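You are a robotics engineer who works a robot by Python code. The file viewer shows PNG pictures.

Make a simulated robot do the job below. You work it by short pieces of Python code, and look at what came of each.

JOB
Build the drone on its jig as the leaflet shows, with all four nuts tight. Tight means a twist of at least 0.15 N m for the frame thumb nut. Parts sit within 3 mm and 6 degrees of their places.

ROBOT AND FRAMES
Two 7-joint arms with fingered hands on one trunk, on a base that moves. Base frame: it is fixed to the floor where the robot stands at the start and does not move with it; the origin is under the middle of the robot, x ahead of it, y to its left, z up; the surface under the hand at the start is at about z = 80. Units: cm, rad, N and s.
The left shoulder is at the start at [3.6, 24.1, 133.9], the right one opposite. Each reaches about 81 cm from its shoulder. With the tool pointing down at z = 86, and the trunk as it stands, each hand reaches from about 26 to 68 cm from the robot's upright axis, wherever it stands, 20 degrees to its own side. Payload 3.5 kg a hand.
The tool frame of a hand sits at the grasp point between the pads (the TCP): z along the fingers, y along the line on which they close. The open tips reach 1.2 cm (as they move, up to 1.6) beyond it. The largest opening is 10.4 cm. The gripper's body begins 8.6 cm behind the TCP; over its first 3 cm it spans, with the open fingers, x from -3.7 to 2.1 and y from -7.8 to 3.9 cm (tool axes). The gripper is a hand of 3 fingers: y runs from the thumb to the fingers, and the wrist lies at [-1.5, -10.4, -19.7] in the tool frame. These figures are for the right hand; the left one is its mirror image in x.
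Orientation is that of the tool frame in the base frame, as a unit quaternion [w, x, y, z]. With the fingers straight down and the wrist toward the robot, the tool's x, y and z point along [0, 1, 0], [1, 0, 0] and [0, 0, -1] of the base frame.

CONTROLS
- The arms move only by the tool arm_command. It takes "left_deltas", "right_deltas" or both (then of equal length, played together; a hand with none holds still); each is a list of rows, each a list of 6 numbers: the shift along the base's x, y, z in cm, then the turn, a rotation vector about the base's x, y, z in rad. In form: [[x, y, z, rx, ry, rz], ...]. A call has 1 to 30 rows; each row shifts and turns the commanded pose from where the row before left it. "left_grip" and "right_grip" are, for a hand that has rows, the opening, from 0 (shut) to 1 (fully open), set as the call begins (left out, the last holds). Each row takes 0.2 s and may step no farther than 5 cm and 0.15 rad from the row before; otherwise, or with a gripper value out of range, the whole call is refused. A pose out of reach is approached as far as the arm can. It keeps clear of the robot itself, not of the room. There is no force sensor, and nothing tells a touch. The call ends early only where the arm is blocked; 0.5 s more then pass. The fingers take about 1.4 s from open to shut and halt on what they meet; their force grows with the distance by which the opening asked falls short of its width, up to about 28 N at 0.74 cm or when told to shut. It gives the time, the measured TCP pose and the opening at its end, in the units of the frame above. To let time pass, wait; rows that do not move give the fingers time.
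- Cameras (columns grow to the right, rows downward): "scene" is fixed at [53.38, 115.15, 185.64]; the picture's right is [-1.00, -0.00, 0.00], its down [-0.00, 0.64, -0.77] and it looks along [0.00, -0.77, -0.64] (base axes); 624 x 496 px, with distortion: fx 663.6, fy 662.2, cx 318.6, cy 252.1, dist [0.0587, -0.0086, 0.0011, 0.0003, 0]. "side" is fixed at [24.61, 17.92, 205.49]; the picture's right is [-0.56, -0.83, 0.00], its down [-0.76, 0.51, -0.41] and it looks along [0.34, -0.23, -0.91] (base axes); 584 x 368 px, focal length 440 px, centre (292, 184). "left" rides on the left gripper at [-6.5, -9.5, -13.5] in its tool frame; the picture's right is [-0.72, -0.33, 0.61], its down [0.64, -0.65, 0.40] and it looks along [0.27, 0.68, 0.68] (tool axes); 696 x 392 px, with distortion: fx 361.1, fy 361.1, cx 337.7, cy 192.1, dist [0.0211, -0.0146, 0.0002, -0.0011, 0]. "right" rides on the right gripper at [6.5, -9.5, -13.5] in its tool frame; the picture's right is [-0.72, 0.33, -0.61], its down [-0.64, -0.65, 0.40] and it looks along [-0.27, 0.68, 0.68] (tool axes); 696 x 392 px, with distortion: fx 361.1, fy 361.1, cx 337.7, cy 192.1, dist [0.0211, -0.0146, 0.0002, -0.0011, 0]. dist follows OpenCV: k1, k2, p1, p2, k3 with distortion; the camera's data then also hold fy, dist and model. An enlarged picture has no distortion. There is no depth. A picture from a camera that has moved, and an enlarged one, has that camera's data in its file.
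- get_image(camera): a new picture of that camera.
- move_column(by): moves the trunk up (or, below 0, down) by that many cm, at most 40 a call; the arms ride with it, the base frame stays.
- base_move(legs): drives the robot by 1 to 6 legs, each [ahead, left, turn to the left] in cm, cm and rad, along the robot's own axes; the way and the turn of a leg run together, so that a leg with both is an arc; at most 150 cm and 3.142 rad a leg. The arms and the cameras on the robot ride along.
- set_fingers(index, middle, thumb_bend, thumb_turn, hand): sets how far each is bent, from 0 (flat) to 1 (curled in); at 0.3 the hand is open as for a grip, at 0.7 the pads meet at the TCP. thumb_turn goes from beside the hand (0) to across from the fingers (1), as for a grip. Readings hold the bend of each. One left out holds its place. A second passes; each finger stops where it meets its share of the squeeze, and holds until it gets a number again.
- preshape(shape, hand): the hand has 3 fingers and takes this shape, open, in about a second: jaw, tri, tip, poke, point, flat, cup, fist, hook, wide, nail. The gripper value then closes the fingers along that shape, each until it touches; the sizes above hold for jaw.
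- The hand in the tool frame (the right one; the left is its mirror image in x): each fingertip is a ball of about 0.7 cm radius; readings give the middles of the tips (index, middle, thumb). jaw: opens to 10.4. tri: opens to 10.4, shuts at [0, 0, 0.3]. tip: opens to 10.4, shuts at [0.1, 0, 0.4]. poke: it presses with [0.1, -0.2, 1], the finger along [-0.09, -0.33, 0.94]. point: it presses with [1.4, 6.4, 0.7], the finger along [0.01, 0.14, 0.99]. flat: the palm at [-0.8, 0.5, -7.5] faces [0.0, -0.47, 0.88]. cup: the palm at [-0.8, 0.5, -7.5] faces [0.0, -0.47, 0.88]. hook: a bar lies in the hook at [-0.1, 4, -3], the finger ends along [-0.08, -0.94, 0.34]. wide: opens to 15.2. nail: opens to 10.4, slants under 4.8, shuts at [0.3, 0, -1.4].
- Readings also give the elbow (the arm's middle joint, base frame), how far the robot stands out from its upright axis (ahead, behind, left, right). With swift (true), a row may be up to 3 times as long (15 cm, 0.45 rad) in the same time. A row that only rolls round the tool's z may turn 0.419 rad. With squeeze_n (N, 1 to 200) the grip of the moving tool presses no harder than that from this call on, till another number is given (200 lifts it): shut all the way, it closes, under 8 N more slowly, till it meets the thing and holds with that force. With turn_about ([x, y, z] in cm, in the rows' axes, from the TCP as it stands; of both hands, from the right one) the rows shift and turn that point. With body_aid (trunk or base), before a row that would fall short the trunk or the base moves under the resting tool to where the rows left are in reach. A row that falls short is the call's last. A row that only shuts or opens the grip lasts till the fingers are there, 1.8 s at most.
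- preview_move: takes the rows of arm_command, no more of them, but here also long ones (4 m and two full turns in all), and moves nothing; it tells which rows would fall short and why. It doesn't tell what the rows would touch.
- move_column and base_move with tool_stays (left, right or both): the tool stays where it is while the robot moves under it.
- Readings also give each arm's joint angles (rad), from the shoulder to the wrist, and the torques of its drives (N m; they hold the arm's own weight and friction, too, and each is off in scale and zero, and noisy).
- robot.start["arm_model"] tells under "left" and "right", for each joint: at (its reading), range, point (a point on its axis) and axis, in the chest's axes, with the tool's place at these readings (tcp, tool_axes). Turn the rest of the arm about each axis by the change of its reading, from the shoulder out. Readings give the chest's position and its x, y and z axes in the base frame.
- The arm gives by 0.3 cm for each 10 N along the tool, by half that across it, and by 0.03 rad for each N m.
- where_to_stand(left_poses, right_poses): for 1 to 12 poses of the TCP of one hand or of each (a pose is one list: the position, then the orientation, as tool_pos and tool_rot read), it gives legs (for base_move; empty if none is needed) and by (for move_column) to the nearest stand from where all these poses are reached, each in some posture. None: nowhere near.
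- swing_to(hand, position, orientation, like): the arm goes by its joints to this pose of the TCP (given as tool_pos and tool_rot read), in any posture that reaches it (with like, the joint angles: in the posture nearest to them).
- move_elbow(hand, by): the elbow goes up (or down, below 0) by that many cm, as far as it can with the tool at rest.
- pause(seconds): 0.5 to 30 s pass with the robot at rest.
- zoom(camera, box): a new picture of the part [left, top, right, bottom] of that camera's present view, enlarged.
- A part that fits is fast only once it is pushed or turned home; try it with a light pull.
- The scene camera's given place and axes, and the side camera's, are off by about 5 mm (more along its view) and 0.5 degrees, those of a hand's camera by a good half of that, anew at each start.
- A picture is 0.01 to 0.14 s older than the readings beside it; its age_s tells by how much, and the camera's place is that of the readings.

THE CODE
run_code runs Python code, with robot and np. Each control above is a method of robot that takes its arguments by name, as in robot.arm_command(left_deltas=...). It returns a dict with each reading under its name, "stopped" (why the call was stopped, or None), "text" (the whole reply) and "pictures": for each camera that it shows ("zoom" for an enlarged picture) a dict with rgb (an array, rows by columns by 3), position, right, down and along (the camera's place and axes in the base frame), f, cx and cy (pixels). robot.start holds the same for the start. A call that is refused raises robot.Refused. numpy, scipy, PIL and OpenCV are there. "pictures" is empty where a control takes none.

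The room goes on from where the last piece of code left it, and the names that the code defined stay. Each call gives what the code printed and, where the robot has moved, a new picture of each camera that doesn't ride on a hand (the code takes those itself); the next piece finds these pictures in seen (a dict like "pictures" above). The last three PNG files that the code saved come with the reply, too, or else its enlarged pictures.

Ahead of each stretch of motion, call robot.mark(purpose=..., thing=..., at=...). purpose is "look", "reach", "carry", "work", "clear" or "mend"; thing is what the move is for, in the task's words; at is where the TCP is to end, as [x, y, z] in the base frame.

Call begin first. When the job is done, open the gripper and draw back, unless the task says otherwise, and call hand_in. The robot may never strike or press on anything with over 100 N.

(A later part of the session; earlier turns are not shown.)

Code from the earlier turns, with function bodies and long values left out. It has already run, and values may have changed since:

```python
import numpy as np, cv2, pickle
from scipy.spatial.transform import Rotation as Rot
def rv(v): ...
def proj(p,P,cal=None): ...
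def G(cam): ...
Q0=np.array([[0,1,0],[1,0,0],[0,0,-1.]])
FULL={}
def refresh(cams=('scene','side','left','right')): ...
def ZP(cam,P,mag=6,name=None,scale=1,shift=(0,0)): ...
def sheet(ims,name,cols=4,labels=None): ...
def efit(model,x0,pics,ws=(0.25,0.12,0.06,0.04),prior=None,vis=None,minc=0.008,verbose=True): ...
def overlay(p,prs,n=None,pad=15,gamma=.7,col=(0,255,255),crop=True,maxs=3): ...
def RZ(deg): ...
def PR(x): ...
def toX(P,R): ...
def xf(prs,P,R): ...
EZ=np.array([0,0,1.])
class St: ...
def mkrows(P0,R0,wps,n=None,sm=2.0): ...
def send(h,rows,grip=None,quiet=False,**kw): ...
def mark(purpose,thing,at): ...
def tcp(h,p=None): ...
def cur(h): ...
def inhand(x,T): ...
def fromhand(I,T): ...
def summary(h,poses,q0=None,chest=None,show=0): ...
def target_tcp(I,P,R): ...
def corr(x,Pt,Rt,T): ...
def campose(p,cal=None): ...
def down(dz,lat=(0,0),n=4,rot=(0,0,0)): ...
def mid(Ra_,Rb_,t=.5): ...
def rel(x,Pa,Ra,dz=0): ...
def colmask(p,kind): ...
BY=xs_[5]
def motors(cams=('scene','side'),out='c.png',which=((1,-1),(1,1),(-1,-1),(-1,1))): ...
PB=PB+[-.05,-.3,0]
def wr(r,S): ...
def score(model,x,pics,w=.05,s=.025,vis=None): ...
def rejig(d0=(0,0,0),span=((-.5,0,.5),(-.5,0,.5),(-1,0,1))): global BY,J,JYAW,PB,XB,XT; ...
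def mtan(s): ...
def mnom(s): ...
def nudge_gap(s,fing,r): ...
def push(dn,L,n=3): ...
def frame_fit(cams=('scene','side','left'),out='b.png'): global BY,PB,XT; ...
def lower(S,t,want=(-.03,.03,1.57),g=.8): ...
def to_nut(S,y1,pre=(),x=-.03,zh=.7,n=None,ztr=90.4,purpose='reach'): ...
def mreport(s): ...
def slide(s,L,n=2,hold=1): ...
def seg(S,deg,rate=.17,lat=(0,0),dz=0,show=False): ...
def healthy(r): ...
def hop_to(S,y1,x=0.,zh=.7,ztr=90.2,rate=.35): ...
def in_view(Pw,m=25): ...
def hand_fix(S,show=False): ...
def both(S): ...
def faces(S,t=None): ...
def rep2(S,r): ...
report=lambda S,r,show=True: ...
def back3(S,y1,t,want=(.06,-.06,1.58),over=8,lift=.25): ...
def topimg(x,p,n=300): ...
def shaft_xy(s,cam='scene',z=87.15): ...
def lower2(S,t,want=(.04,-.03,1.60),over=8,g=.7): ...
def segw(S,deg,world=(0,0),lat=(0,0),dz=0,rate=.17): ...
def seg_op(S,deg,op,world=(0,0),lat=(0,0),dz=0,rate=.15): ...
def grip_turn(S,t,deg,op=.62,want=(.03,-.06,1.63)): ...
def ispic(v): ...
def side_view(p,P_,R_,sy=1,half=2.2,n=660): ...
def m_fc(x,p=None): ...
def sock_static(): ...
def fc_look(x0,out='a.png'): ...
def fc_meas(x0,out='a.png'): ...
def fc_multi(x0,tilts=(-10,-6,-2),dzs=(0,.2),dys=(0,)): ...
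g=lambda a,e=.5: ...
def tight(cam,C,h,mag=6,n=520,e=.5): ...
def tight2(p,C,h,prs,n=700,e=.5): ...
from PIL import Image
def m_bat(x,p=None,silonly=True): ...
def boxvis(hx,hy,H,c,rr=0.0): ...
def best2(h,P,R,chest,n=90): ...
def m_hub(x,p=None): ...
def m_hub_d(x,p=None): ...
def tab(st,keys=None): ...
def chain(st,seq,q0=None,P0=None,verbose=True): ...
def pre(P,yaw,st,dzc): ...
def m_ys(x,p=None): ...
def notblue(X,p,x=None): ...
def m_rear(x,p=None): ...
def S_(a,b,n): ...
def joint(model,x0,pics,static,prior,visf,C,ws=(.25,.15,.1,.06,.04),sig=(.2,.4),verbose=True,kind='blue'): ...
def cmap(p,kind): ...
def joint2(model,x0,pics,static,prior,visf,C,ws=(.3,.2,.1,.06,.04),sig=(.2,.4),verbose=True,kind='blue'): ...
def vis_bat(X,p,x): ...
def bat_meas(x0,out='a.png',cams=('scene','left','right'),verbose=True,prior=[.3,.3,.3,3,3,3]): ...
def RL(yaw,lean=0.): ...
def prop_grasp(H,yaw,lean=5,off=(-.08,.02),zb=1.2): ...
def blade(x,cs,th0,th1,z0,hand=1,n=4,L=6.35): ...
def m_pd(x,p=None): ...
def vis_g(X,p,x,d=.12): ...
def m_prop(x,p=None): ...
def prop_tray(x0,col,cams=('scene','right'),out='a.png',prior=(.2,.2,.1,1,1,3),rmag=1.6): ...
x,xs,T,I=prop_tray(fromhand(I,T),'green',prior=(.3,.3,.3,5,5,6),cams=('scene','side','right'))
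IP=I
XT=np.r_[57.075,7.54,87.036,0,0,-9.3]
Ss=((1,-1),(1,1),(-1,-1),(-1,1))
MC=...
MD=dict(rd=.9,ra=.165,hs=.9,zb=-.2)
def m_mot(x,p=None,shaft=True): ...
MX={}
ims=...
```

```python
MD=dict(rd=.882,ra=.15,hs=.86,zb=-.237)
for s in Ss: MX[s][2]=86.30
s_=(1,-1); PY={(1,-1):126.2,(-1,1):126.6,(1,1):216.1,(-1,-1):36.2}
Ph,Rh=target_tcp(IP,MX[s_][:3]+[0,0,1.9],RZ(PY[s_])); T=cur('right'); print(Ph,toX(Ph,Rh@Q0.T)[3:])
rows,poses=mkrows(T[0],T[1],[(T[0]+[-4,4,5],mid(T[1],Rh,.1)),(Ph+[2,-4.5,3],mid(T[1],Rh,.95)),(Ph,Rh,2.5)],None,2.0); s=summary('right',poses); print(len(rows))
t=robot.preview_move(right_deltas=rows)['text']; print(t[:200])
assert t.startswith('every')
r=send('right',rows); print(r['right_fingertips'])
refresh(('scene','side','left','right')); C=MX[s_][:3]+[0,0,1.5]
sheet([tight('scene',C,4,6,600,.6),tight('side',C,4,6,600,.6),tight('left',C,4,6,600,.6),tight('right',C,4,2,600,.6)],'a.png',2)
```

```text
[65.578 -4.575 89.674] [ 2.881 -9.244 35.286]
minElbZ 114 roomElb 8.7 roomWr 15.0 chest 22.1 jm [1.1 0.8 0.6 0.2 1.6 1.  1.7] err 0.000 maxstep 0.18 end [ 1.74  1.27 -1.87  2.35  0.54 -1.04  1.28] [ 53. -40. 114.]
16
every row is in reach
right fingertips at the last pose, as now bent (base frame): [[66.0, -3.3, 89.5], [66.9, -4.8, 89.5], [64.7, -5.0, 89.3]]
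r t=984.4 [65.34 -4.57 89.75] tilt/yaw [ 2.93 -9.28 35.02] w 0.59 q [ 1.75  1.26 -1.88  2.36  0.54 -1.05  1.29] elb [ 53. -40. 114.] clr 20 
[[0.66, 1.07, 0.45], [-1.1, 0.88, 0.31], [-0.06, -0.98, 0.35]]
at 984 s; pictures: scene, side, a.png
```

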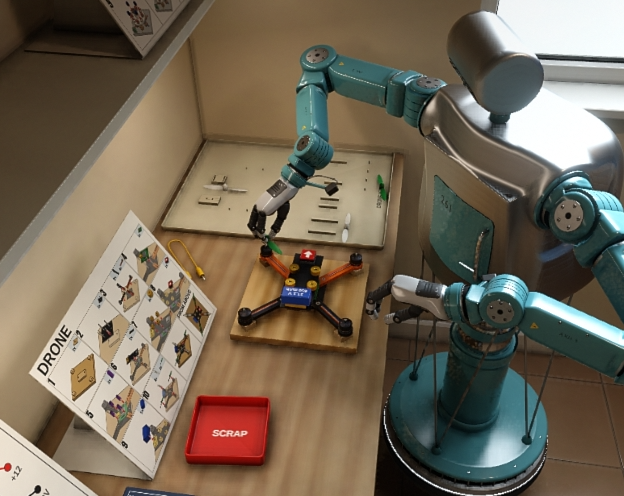

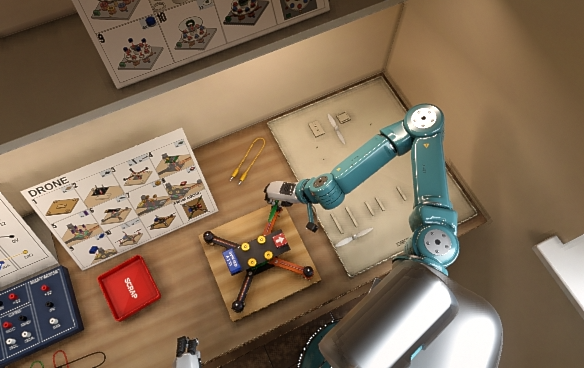

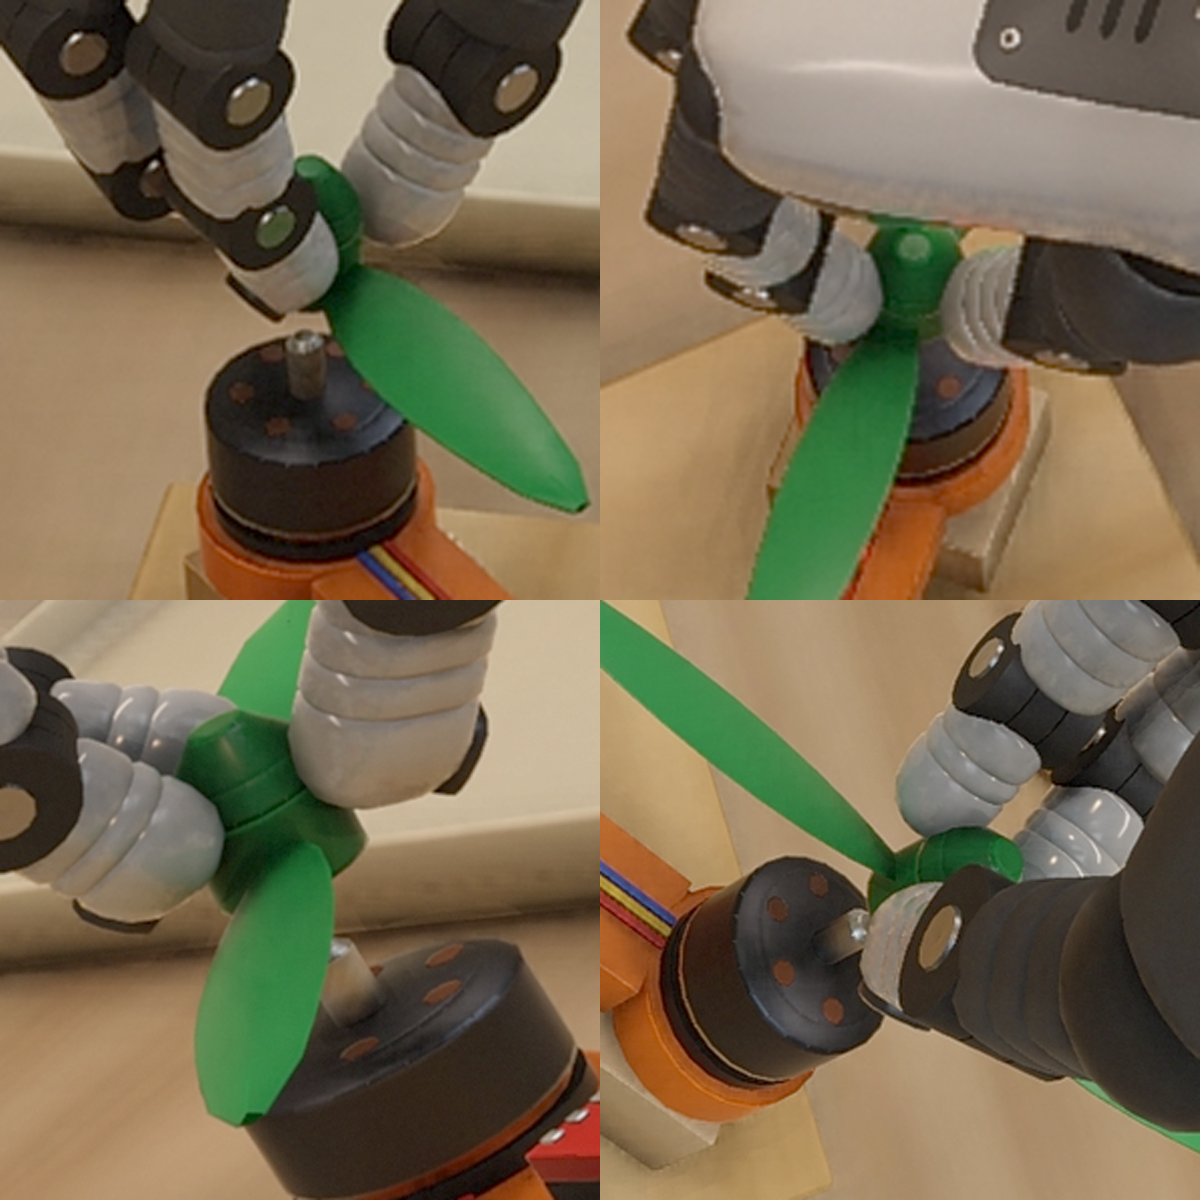

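```python
def caps():
    i,m,t=np.array(St.r['right_fingertips']); A=lambda *a:np.array(a,float)
    return [(i,i+A(0,1.6,-1.2),.8),(i+A(0,1.6,-1.2),i+A(0,2.5,-3.5),.95),(i+A(0,2.5,-3.5),A(.6,2.8,-8),1.05),
            (m,m+A(0,1.9,-1.2),.8),(m+A(0,1.9,-1.2),m+A(0,3.4,-3.6),.95),(m+A(0,3.4,-3.6),A(-1.1,3,-8),1.05),
            (t,t+A(0,-1.5,-1.3),.88),(t+A(0,-1.5,-1.3),t+A(0,-3.,-3.8),1.1),(t+A(0,-3.,-3.8),A(-.5,-3.6,-8),1.75),(A(-.8,1.5,-9),A(-1.2,-7,-16),3.)]
def hidden(X,c,T,extra=0.):
    h=np.zeros(len(X),bool); D=c-X; L=np.linalg.norm(D,axis=1,keepdims=True); D=D/L
    for a,b,rad in caps():
        for k in np.linspace(0,1,7):
            q=T[0]+T[1]@(a+(b-a)*k); v=q-X; t=(v*D).sum(1); dist=np.linalg.norm(v-t[:,None]*D,axis=1)
            h|=(dist<rad+extra)&(t>-.15)&(t<L[:,0]-1)
    return h
def prop_meas(x0,s,col,cams=('scene','side','left','right'),out='a.png',prior=(.3,.3,.3,3,3,3),verbose=True,shaft=True,ws=(.3,.2,.1,.06,.04),mask=True):
    refresh(cams); C=MX[s][:3]; T0=tcp('right',FULL['right']); Tw=(T0[0]+prop_meas.dT,T0[1])
    pics=[ZP(c,C+[0,0,.8],{'right':1.5,'left':5 if s[0]>0 else 3}.get(c,6)) for c in cams]; fr=[c for c in('left','right') if c in cams]
    def tf(y,p):
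        if p['cam'] not in fr: return np.zeros(3),np.eye(3)
        i=6+6*fr.index(p['cam']); R=rv(np.radians(y[i+3:i+6])); return C+y[i:i+3]-R@C,R
    def full(y,p): return xf(m_prop(y[:6],p) if p.get('part') else m_mot(MX[s],p,shaft),*tf(y,p))
    def vis(X,p,y):
        t,R=tf(y,p); Tc=T0 if p['cam']=='right' else (t+R@Tw[0],R@Tw[1]); ok=~hidden(X,campose(p)[1],Tc) if mask else np.ones(len(X),bool)
        if p.get('part'): return ok&(vis_g if col=='green' else vis_w)(X,p,y[:6])
        u=proj(p,X).astype(int); m=cv2.dilate(colmask(p,col).astype(np.uint8),np.ones((9,9),np.uint8)); H,W=m.shape
        return ok&(m[np.clip(u[:,1],0,H-1),np.clip(u[:,0],0,W-1)]==0)
    # first tie each hand camera to the motor, from several starts
    y0=np.r_[x0[:6],np.zeros(6*len(fr))]
    for k,c in enumerate(fr):
        p=pics[cams.index(c)]; Rc=campose(p)[0]; cand=[]; d0=prop_meas.last.get((c,s),np.zeros(3))
        mm=lambda z,p:xf(m_mot(MX[s],p,shaft),z,np.eye(3))
        for a in(-.25,0,.25):
            for b in(-.25,0,.25):
                z=efit(mm,d0+Rc[:,0]*a+Rc[:,1]*b,[p],ws=(.15,.08,.04),prior=[.1]*3,verbose=False); cand.append((score(mm,z,[p],.05,.02),z))
        z=max(cand,key=lambda c:c[0])[1]; y0[6+6*k:9+6*k]=z
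    ps=[cmap(p,col) for p in pics]+[p for p in pics if p['cam'] in fr]
    y=efit(full,y0,ps,ws=ws,prior=list(prior)+([.12]*3+[.4]*3)*len(fr),vis=vis,verbose=verbose); x=y[:6]
    for k,c in enumerate(fr): prop_meas.last[(c,s)]=y[6+6*k:9+6*k]
    if out: sheet([overlay(p,xf(m_prop(x,p)[:3]+m_mot(MX[s],p,shaft),*tf(y,p)),(450,450),pad=25,maxs=6) for p in pics]+[overlay(p,xf(m_prop(x,p),*tf(y,p)),(450,450),pad=15) for p in pics],out,len(pics))
    b,r_=rel(x,C,RZ(PY[s])); T=T0
    if 'right' in cams:
        t,R=tf(y,pics[cams.index('right')]); T=(R.T@(T0[0]-t),R.T@T0[1]); prop_meas.dT=T[0]-T0[0]; I=inhand(x,T); print('in hand: bottom',I[0].round(2),'axis',I[1][:,2].round(3),'blade',I[1][:,0].round(3))
    return x,T,b,r_
prop_meas.last={}; prop_meas.dT=np.zeros(3)
x,T,b,r_=prop_meas(fromhand(IP,cur('right')),s_,'green')
```

```text
fit [ 65.727  -4.68   88.07    0.637  -2.788 126.593   0.203  -0.082  -0.012  -0.067  -0.201   0.031  -0.101  -0.086   0.013   0.228   0.062  -0.068] sd [0.01  0.015 0.01  0.266 0.372 0.14  0.132 0.118 0.071 0.185 0.225 0.157 0.049 0.008 0.048 0.363 0.313 0.353] ['scene 70/192', 'side 46/192', 'left 85/192', 'right 82/192', 'left 39/102', 'right 56/102']
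off [-0.13  -0.079] height 1.77 tilt x,y, yaw [ 0.64 -2.79  0.39]
in hand: bottom [-0.19  0.04  1.59] axis [-0.036  0.115 -0.993] blade [ 0.999 -0.02  -0.039]
at 984 s; pictures: a.png
```

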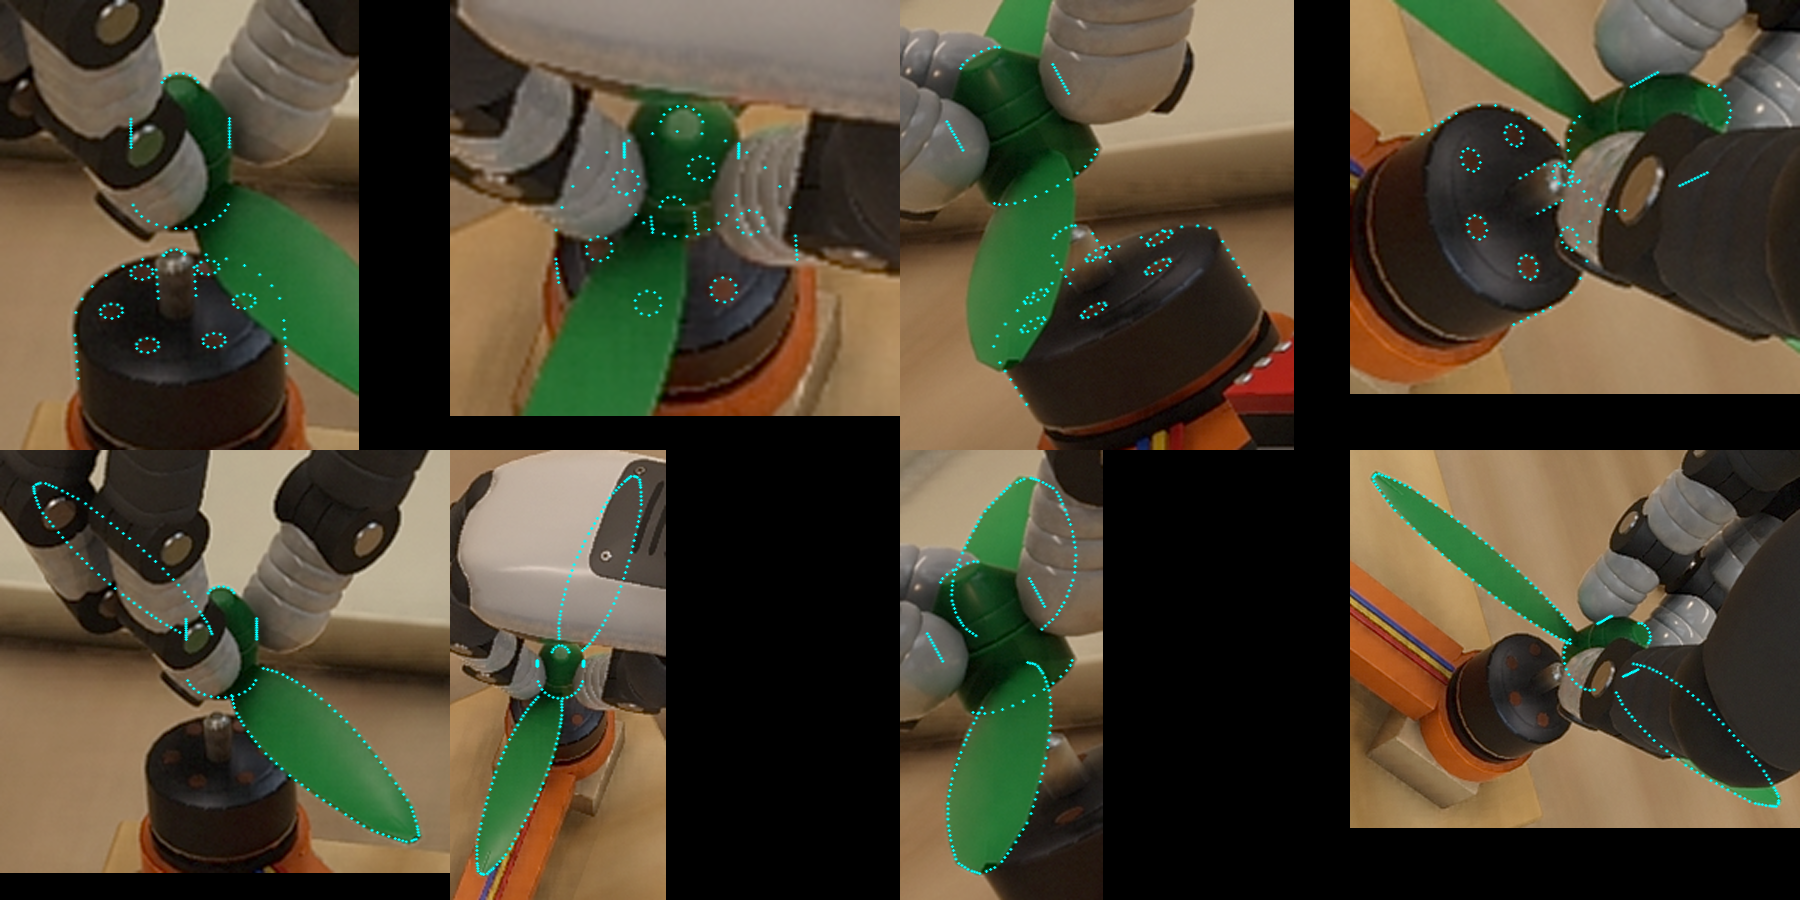

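```python
def prop_move(x,T,s,h,k=1.,kr=1.,n=3):
    P_,R_=PR(x); C=MX[s][:3]; Pt=np.r_[P_[:2]+k*(C[:2]-P_[:2]),C[2]+h]; Rt=rv(kr*Rot.from_matrix(RZ(PY[s])@R_.T).as_rotvec())@R_
    Pn,Rn=corr(x,Pt,Rt,T); d=Pn-T[0]; rot=Rot.from_matrix(Rn@T[1].T).as_rotvec(); print('move',d.round(3),np.degrees(rot).round(1))
    r=down(-d[2],d[:2],n,rot); return r,toX(Pt,Rt)
r,x0=prop_move(x,T,s_,1.08,k=.6,kr=.85)
x,T,b,r_=prop_meas(x0,s_,'green'); w=wr(r,(1,1))
```

```text
move [ 0.143  0.064 -0.676] [-0.5  2.4 -0.3]
r t=985.5 [65.58 -4.31 89.09] tilt/yaw [ 2.45 -7.22 35.07] w 0.59 q [ 1.75  1.24 -1.88  2.32  0.59 -1.03  1.27] elb [ 53. -40. 114.] clr 20 
fit [ 65.913  -4.459  87.467   0.309   0.007 126.575   0.293  -0.157  -0.445   0.092   0.241   0.022  -0.094   0.109   0.058  -0.003  -0.29    0.017] sd [0.01  0.013 0.013 0.362 0.448 0.142 0.142 0.128 0.078 0.288 0.407 0.304 0.051 0.011 0.054 0.4   0.499 0.412] ['scene 77/192', 'side 69/192', 'left 5/192', 'right 81/192', 'left 34/102', 'right 35/102']
off [0.057 0.142] height 1.17 tilt x,y, yaw [0.31 0.01 0.38]
in hand: bottom [-0.17  0.03  1.59] axis [-0.04   0.121 -0.992] blade [ 0.999 -0.022 -0.043]
   Ftool [0.8 1.  1. ] cw -0.04+-0.10
at 986 s; pictures: scene, side, a.png
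```

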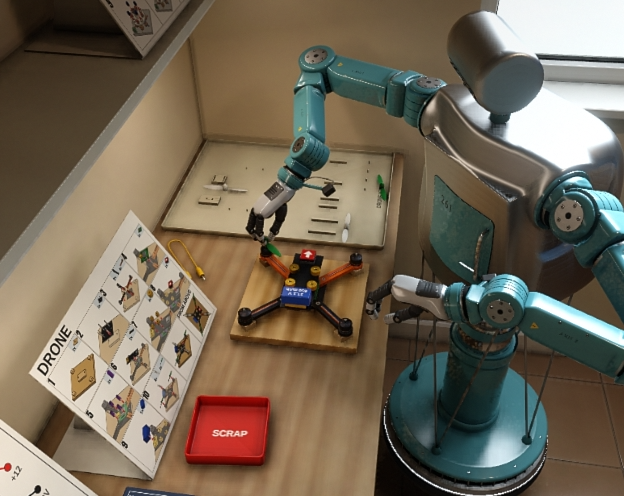

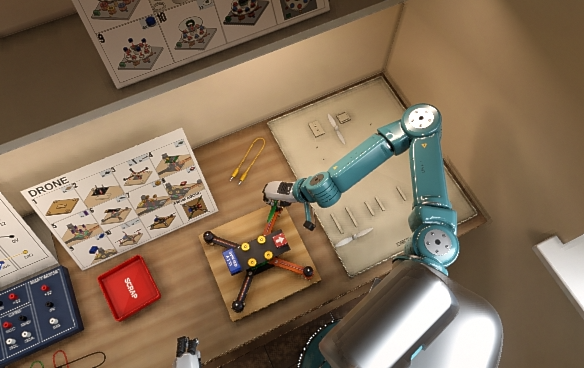

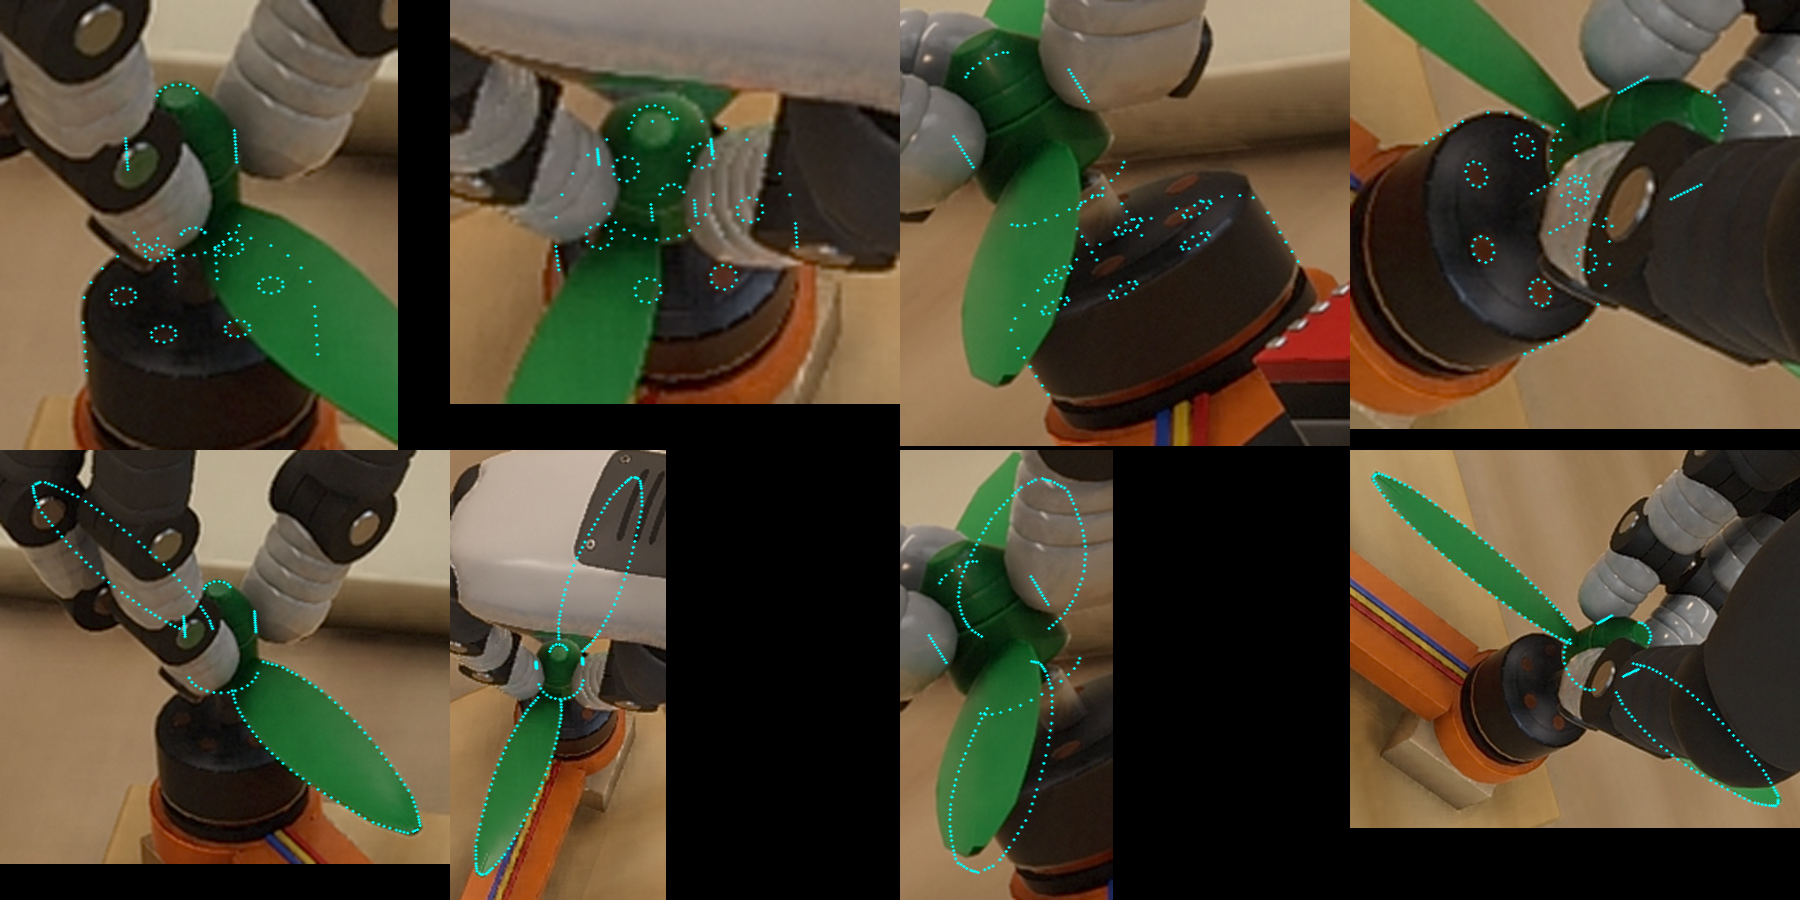

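```python
def prop_meas(x0,s,col,cams=('scene','side','left','right'),out='a.png',prior=(.3,.3,.3,3,3,3),verbose=True,shaft=True,ws=(.25,.15,.1,.06,.04),mask=True):
    refresh(cams); C=MX[s][:3]; T0=tcp('right',FULL['right']); Tw=(T0[0]+PM['dT'],T0[1])
    pics=[ZP(c,C+[0,0,.8],{'right':1.5,'left':5 if s[0]>0 else 3}.get(c,6)) for c in cams]; fr=[c for c in('left','right') if c in cams]; cm=[cmap(p,col) for p in pics]
    def tf(y,p):
        if p['cam'] not in fr: return np.zeros(3),np.eye(3)
        i=6+6*fr.index(p['cam']); R=rv(np.radians(y[i+3:i+6])); return C+y[i:i+3]-R@C,R
    def full(y,p): return xf(m_prop(y[:6],p) if p.get('part') else m_mot(MX[s],p,shaft),*tf(y,p))
    def vis(X,p,y):
        t,R=tf(y,p); Tc=T0 if p['cam']=='right' else (t+R@Tw[0],R@Tw[1]); ok=~hidden(X,campose(p)[1],Tc) if mask else np.ones(len(X),bool)
        if p.get('part'): return ok&(vis_g if col=='green' else vis_w)(X,p,y[:6])
        u=proj(p,X).astype(int); m=cv2.dilate(colmask(p,col).astype(np.uint8),np.ones((9,9),np.uint8)); H,W=m.shape
        return ok&(m[np.clip(u[:,1],0,H-1),np.clip(u[:,0],0,W-1)]==0)
    y0=np.r_[x0[:6],np.zeros(6*len(fr))]
    fx=[q for q in cm if q['cam'] not in fr]
    if len(fx)==2: y0[:6]=efit(full,y0,fx,ws=(.35,.2,.1),prior=[.3,.3,.3,1,1,2]+[0]*(6*len(fr)),vis=vis,verbose=False)[:6]
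    for k,c in enumerate(fr):
        i=cams.index(c); p=pics[i]; Rc=campose(p)[0]; cand=[]; d0=PM.get((c,s),np.zeros(3)); sp=.12 if (c,s) in PM else .22
        pr=np.zeros(len(y0)); pr[6+6*k:9+6*k]=.1
        for a in(-sp,0,sp):
            for b in(-sp,0,sp):
                y=y0.copy(); y[6+6*k:9+6*k]=d0+Rc[:,0]*a+Rc[:,1]*b
                y=efit(full,y,[p],ws=(.12,.07,.04),prior=list(pr),vis=vis,verbose=False); cand.append((score(full,y,[p],.05,.02)+.5*score(full,y,[cm[i]],.15,.08),y))
        y0=max(cand,key=lambda c:c[0])[1]
    ps=cm+[p for p in pics if p['cam'] in fr]
    y=efit(full,y0,ps,ws=ws,prior=list(prior)+([.12]*3+[.4]*3)*len(fr),vis=vis,verbose=verbose); x=y[:6]
    for k,c in enumerate(fr): PM[(c,s)]=y[6+6*k:9+6*k]
    if out: sheet([overlay(p,xf(m_prop(x,p)[:3]+m_mot(MX[s],p,shaft),*tf(y,p)),(450,450),pad=25,maxs=6) for p in pics]+[overlay(p,xf(m_prop(x,p),*tf(y,p)),(450,450),pad=15) for p in pics],out,len(pics))
    b,r_=rel(x,C,RZ(PY[s])); T=T0
    if 'right' in cams:
        t,R=tf(y,pics[cams.index('right')]); T=(R.T@(T0[0]-t),R.T@T0[1]); PM['dT']=T[0]-T0[0]; I=inhand(x,T); print('in hand: bottom',I[0].round(2),'axis',I[1][:,2].round(3),'blade',I[1][:,0].round(3))
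    return x,T,b,r_
PM={'dT':np.zeros(3),('left',s_):np.array([.203,-.082,-.012]),('right',s_):np.array([-.094,.1,.05])}
x,T,b,r_=prop_meas(x,s_,'green')
```

```text
fit [ 65.921  -4.461  87.465   0.545  -0.419 126.608   0.172  -0.047   0.004  -0.278  -0.798  -0.016  -0.095   0.108   0.057  -0.071  -0.094   0.014] sd [0.01  0.012 0.01  0.267 0.359 0.134 0.148 0.132 0.08  0.239 0.323 0.161 0.052 0.011 0.054 0.391 0.433 0.389] ['scene 80/192', 'side 67/192', 'left 76/192', 'right 82/192', 'left 32/102', 'right 36/102']
off [0.065 0.14 ] height 1.16 tilt x,y, yaw [ 0.55 -0.42  0.41]
in hand: bottom [-0.18  0.04  1.59] axis [-0.04   0.117 -0.992] blade [ 0.999 -0.023 -0.043]
at 986 s; pictures: a.png
```

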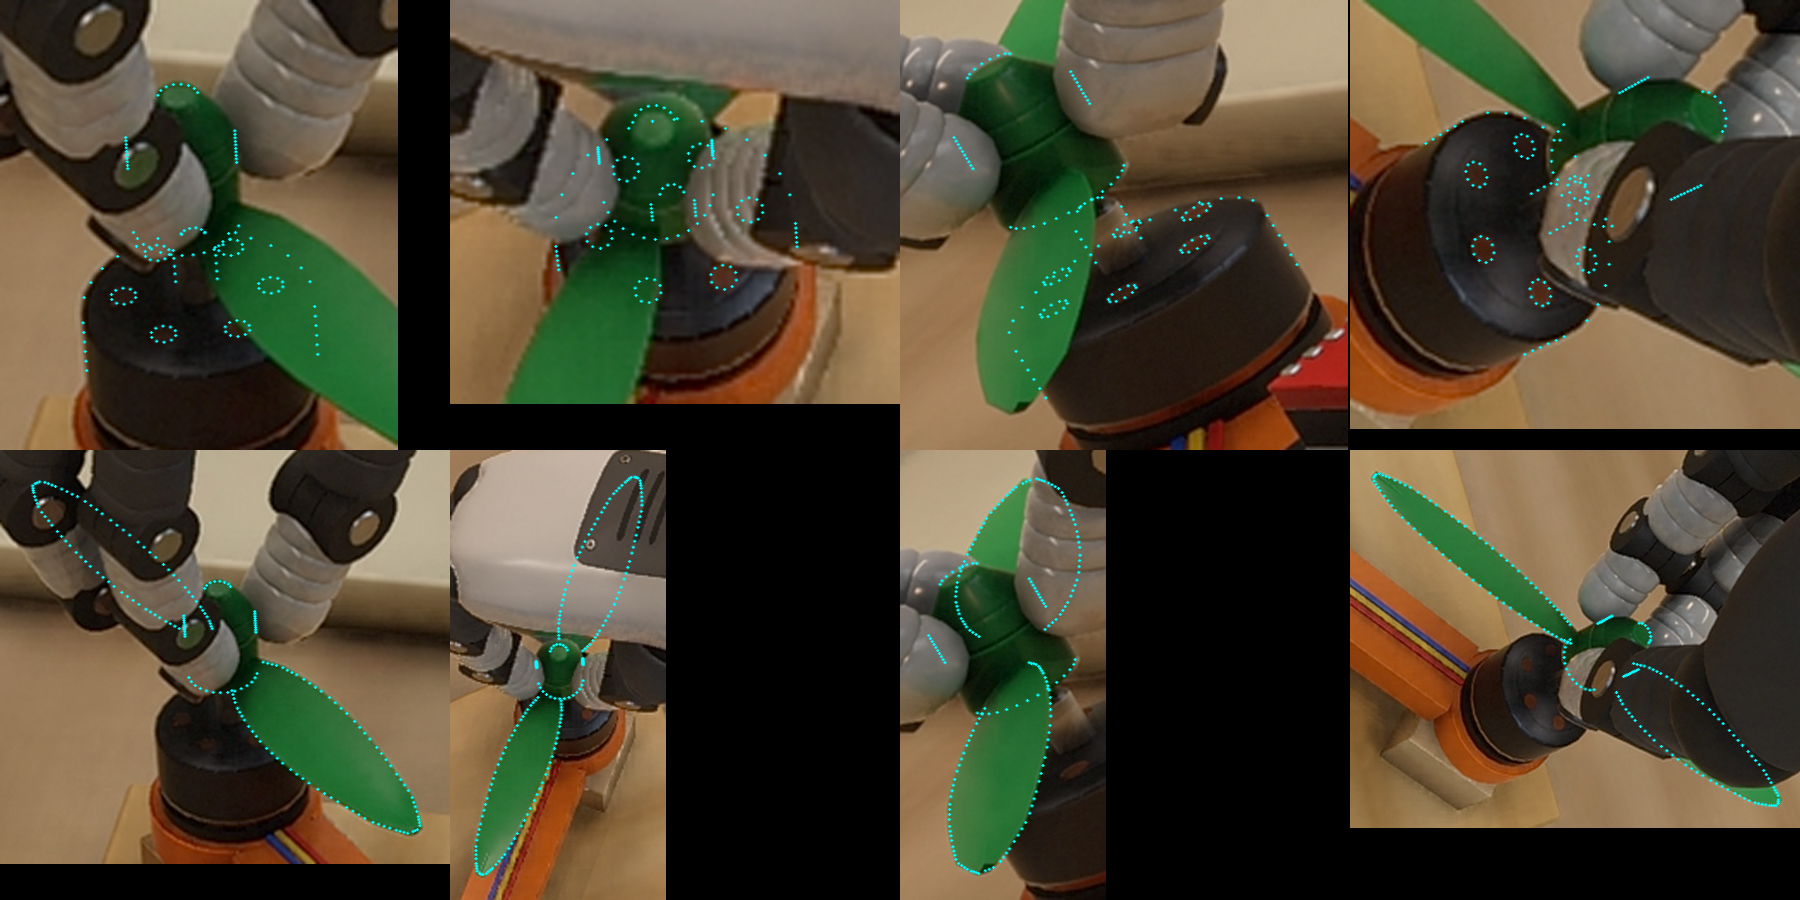

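```python
r,x0=prop_move(x,T,s_,.95,k=.85,kr=0,n=2)
x,T,b,r_=prop_meas(x0,s_,'green'); w=wr(r,(1,1))
```

```text
move [-0.055 -0.119 -0.215] [ 0. -0. -0.]
r t=986.1 [65.51 -4.44 88.81] tilt/yaw [ 2.45 -7.22 35.07] w 0.59 q [ 1.75  1.24 -1.88  2.33  0.58 -1.03  1.27] elb [ 53. -39. 114.] clr 20 
fit [ 65.863  -4.581  87.229   0.28   -0.584 126.758   0.159  -0.049  -0.      0.105  -0.764  -0.087  -0.195  -0.      0.086  -0.117  -0.094  -0.533] sd [0.01  0.012 0.01  0.277 0.386 0.123 0.14  0.126 0.077 0.239 0.35  0.163 0.062 0.013 0.063 0.453 0.556 0.528] ['scene 82/192', 'side 63/192', 'left 76/192', 'right 84/192', 'left 32/102', 'right 21/102']
off [0.007 0.02 ] height 0.93 tilt x,y, yaw [ 0.28 -0.58  0.56]
in hand: bottom [-0.19  0.01  1.57] axis [-0.034  0.117 -0.992] blade [ 0.999 -0.017 -0.037]
   Ftool [-1.2 -1.  -1.1] cw 0.03+-0.10
at 986 s; pictures: scene, side, a.png
```

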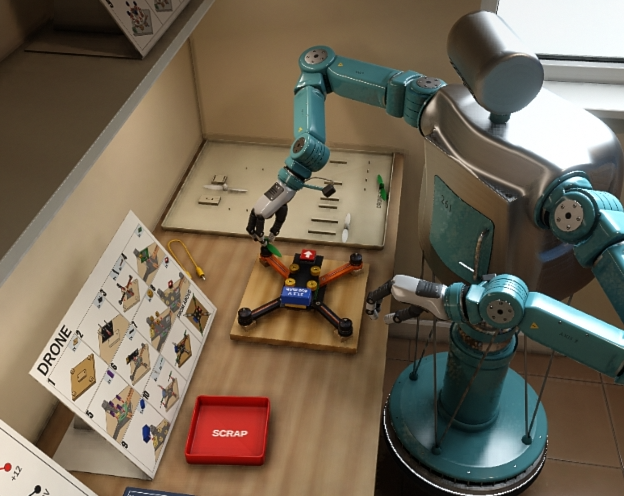

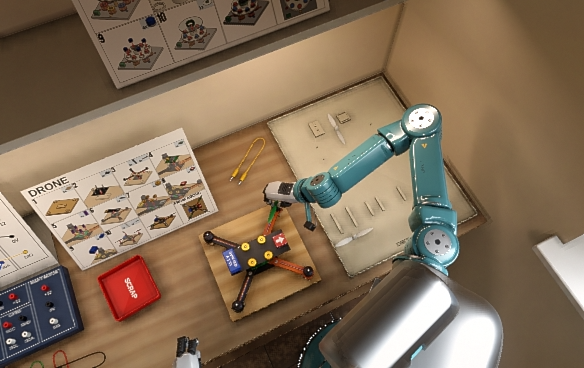

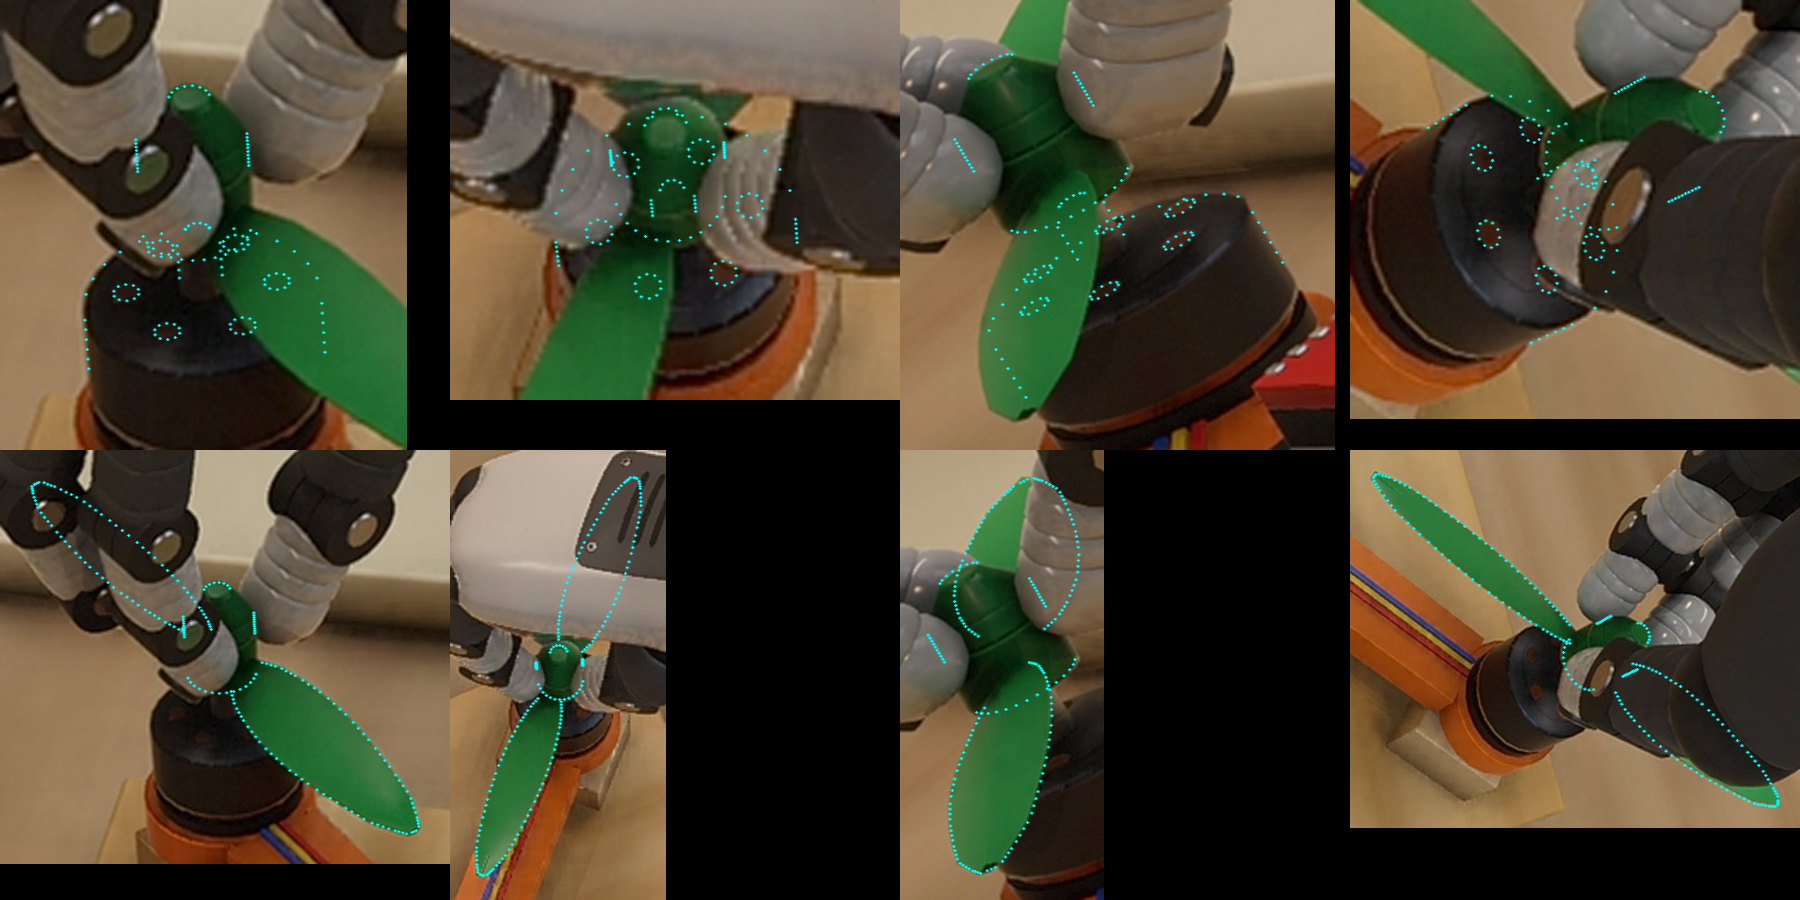

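```python
mark('work','green propeller',[65.5,-4.5,87.8])
r=down(.8,(0,0),4)
x0=x.copy(); x0[2]-=.55
x,T,b,r_=prop_meas(x0,s_,'green',shaft=False); w=wr(r,(1,1)); print(r['right_fingertips'])
```

```text
r t=987.2 [65.49 -4.4  88.13] tilt/yaw [ 2.45 -7.22 35.07] w 0.59 q [ 1.72  1.24 -1.89  2.32  0.55 -1.02  1.29] elb [ 53. -40. 114.] clr 20 
fit [ 65.827  -4.617  86.47    0.62   -1.351 126.838   0.187  -0.094  -0.031   0.079  -0.467  -0.171  -0.042  -0.089  -0.054  -0.052   0.593  -0.336] sd [0.01  0.014 0.013 0.356 0.452 0.141 0.141 0.127 0.076 0.316 0.388 0.176 0.062 0.019 0.059 0.579 0.94  0.759] ['scene 76/192', 'side 56/192', 'left 72/192', 'right 89/192', 'left 21/86', 'right 7/86']
off [-0.029 -0.016] height 0.17 tilt x,y, yaw [ 0.62 -1.35  0.64]
in hand: bottom [-0.17  0.01  1.55] axis [-0.039  0.111 -0.993] blade [ 0.999 -0.022 -0.042]
   Ftool [0.9 0.4 1.2] cw 0.09+-0.10
[[0.66, 1.07, 0.45], [-1.1, 0.88, 0.31], [-0.06, -0.98, 0.35]]
at 987 s; pictures: scene, side, a.png
```

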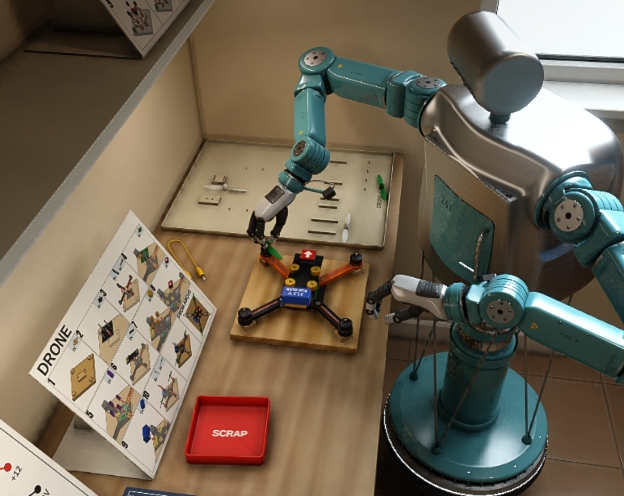

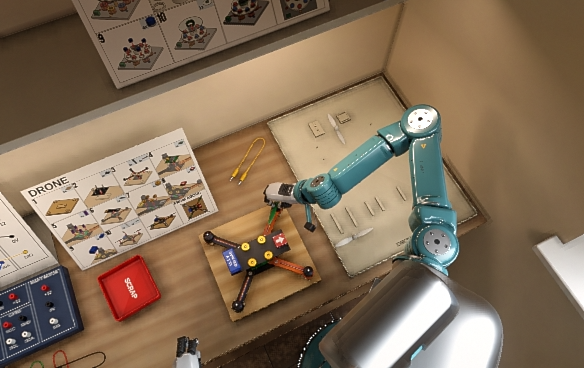

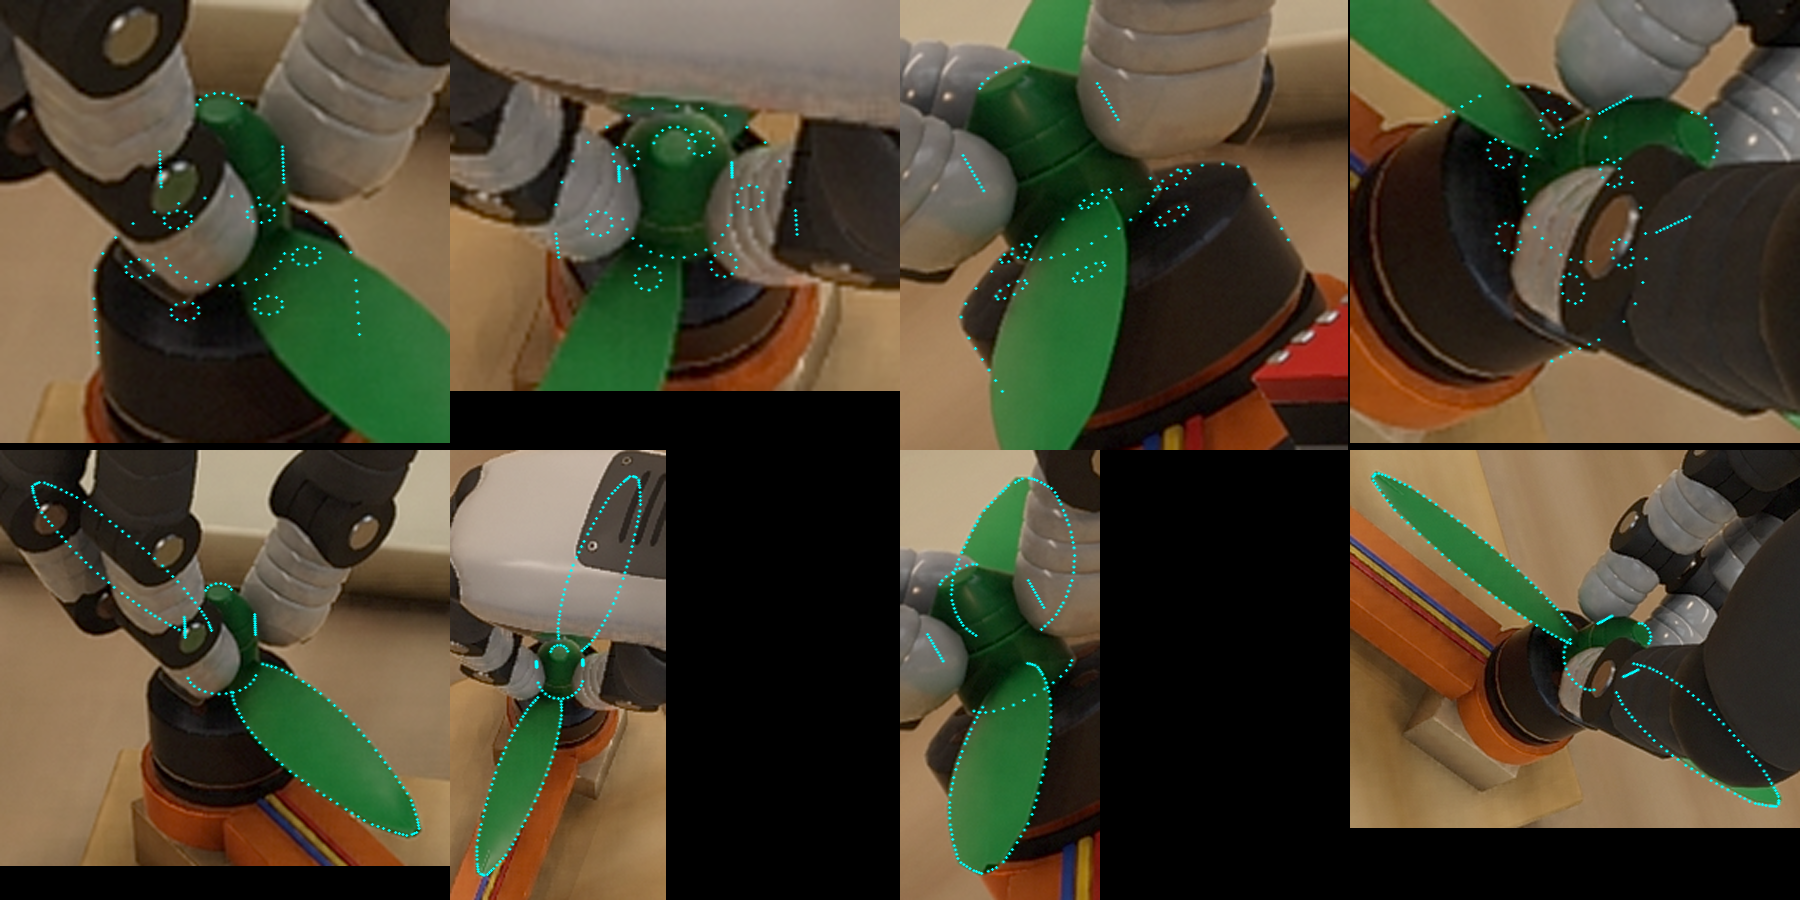

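```python
r=send('right',[[0,0,-d,0,0,0] for d in(.15,.3,.35,.25,.1)],0.0,squeeze_n=18)
x0=x.copy(); x0[2]-=.15
x,T,b,r_=prop_meas(x0,s_,'green',shaft=False); w=wr(r,(1,-1)); print(r['right_fingertips'])
```

```text
r t=988.5 [65.47 -4.36 87.78] tilt/yaw [ 2.76 -8.14 35.33] w 0.62 q [ 1.7   1.24 -1.89  2.31  0.51 -1.01  1.3 ] elb [ 53. -40. 114.] clr 20 
fit [ 65.864  -4.61   86.307  -0.364   0.062 126.968   0.203  -0.164   0.049   0.363  -0.555  -0.284  -0.086  -0.105   0.03   -0.071   0.53   -0.523] sd [0.011 0.012 0.014 0.354 0.418 0.144 0.128 0.112 0.07  0.349 0.37  0.158 0.058 0.021 0.053 0.585 0.869 0.775] ['scene 76/192', 'side 60/192', 'left 73/192', 'right 78/192', 'left 18/86', 'right 2/86']
off [ 0.008 -0.009] height 0.01 tilt x,y, yaw [-0.36  0.06  0.77]
in hand: bottom [-0.29 -0.07  1.39] axis [-0.044  0.156 -0.987] blade [ 0.999 -0.014 -0.047]
   Ftool [10.1 -0.7 17.2] cw 1.42+-0.09
[[0.5, 0.91, 0.32], [-1.14, 0.74, 0.16], [-0.06, -0.98, 0.35]]
at 989 s; pictures: scene, side, a.png
```

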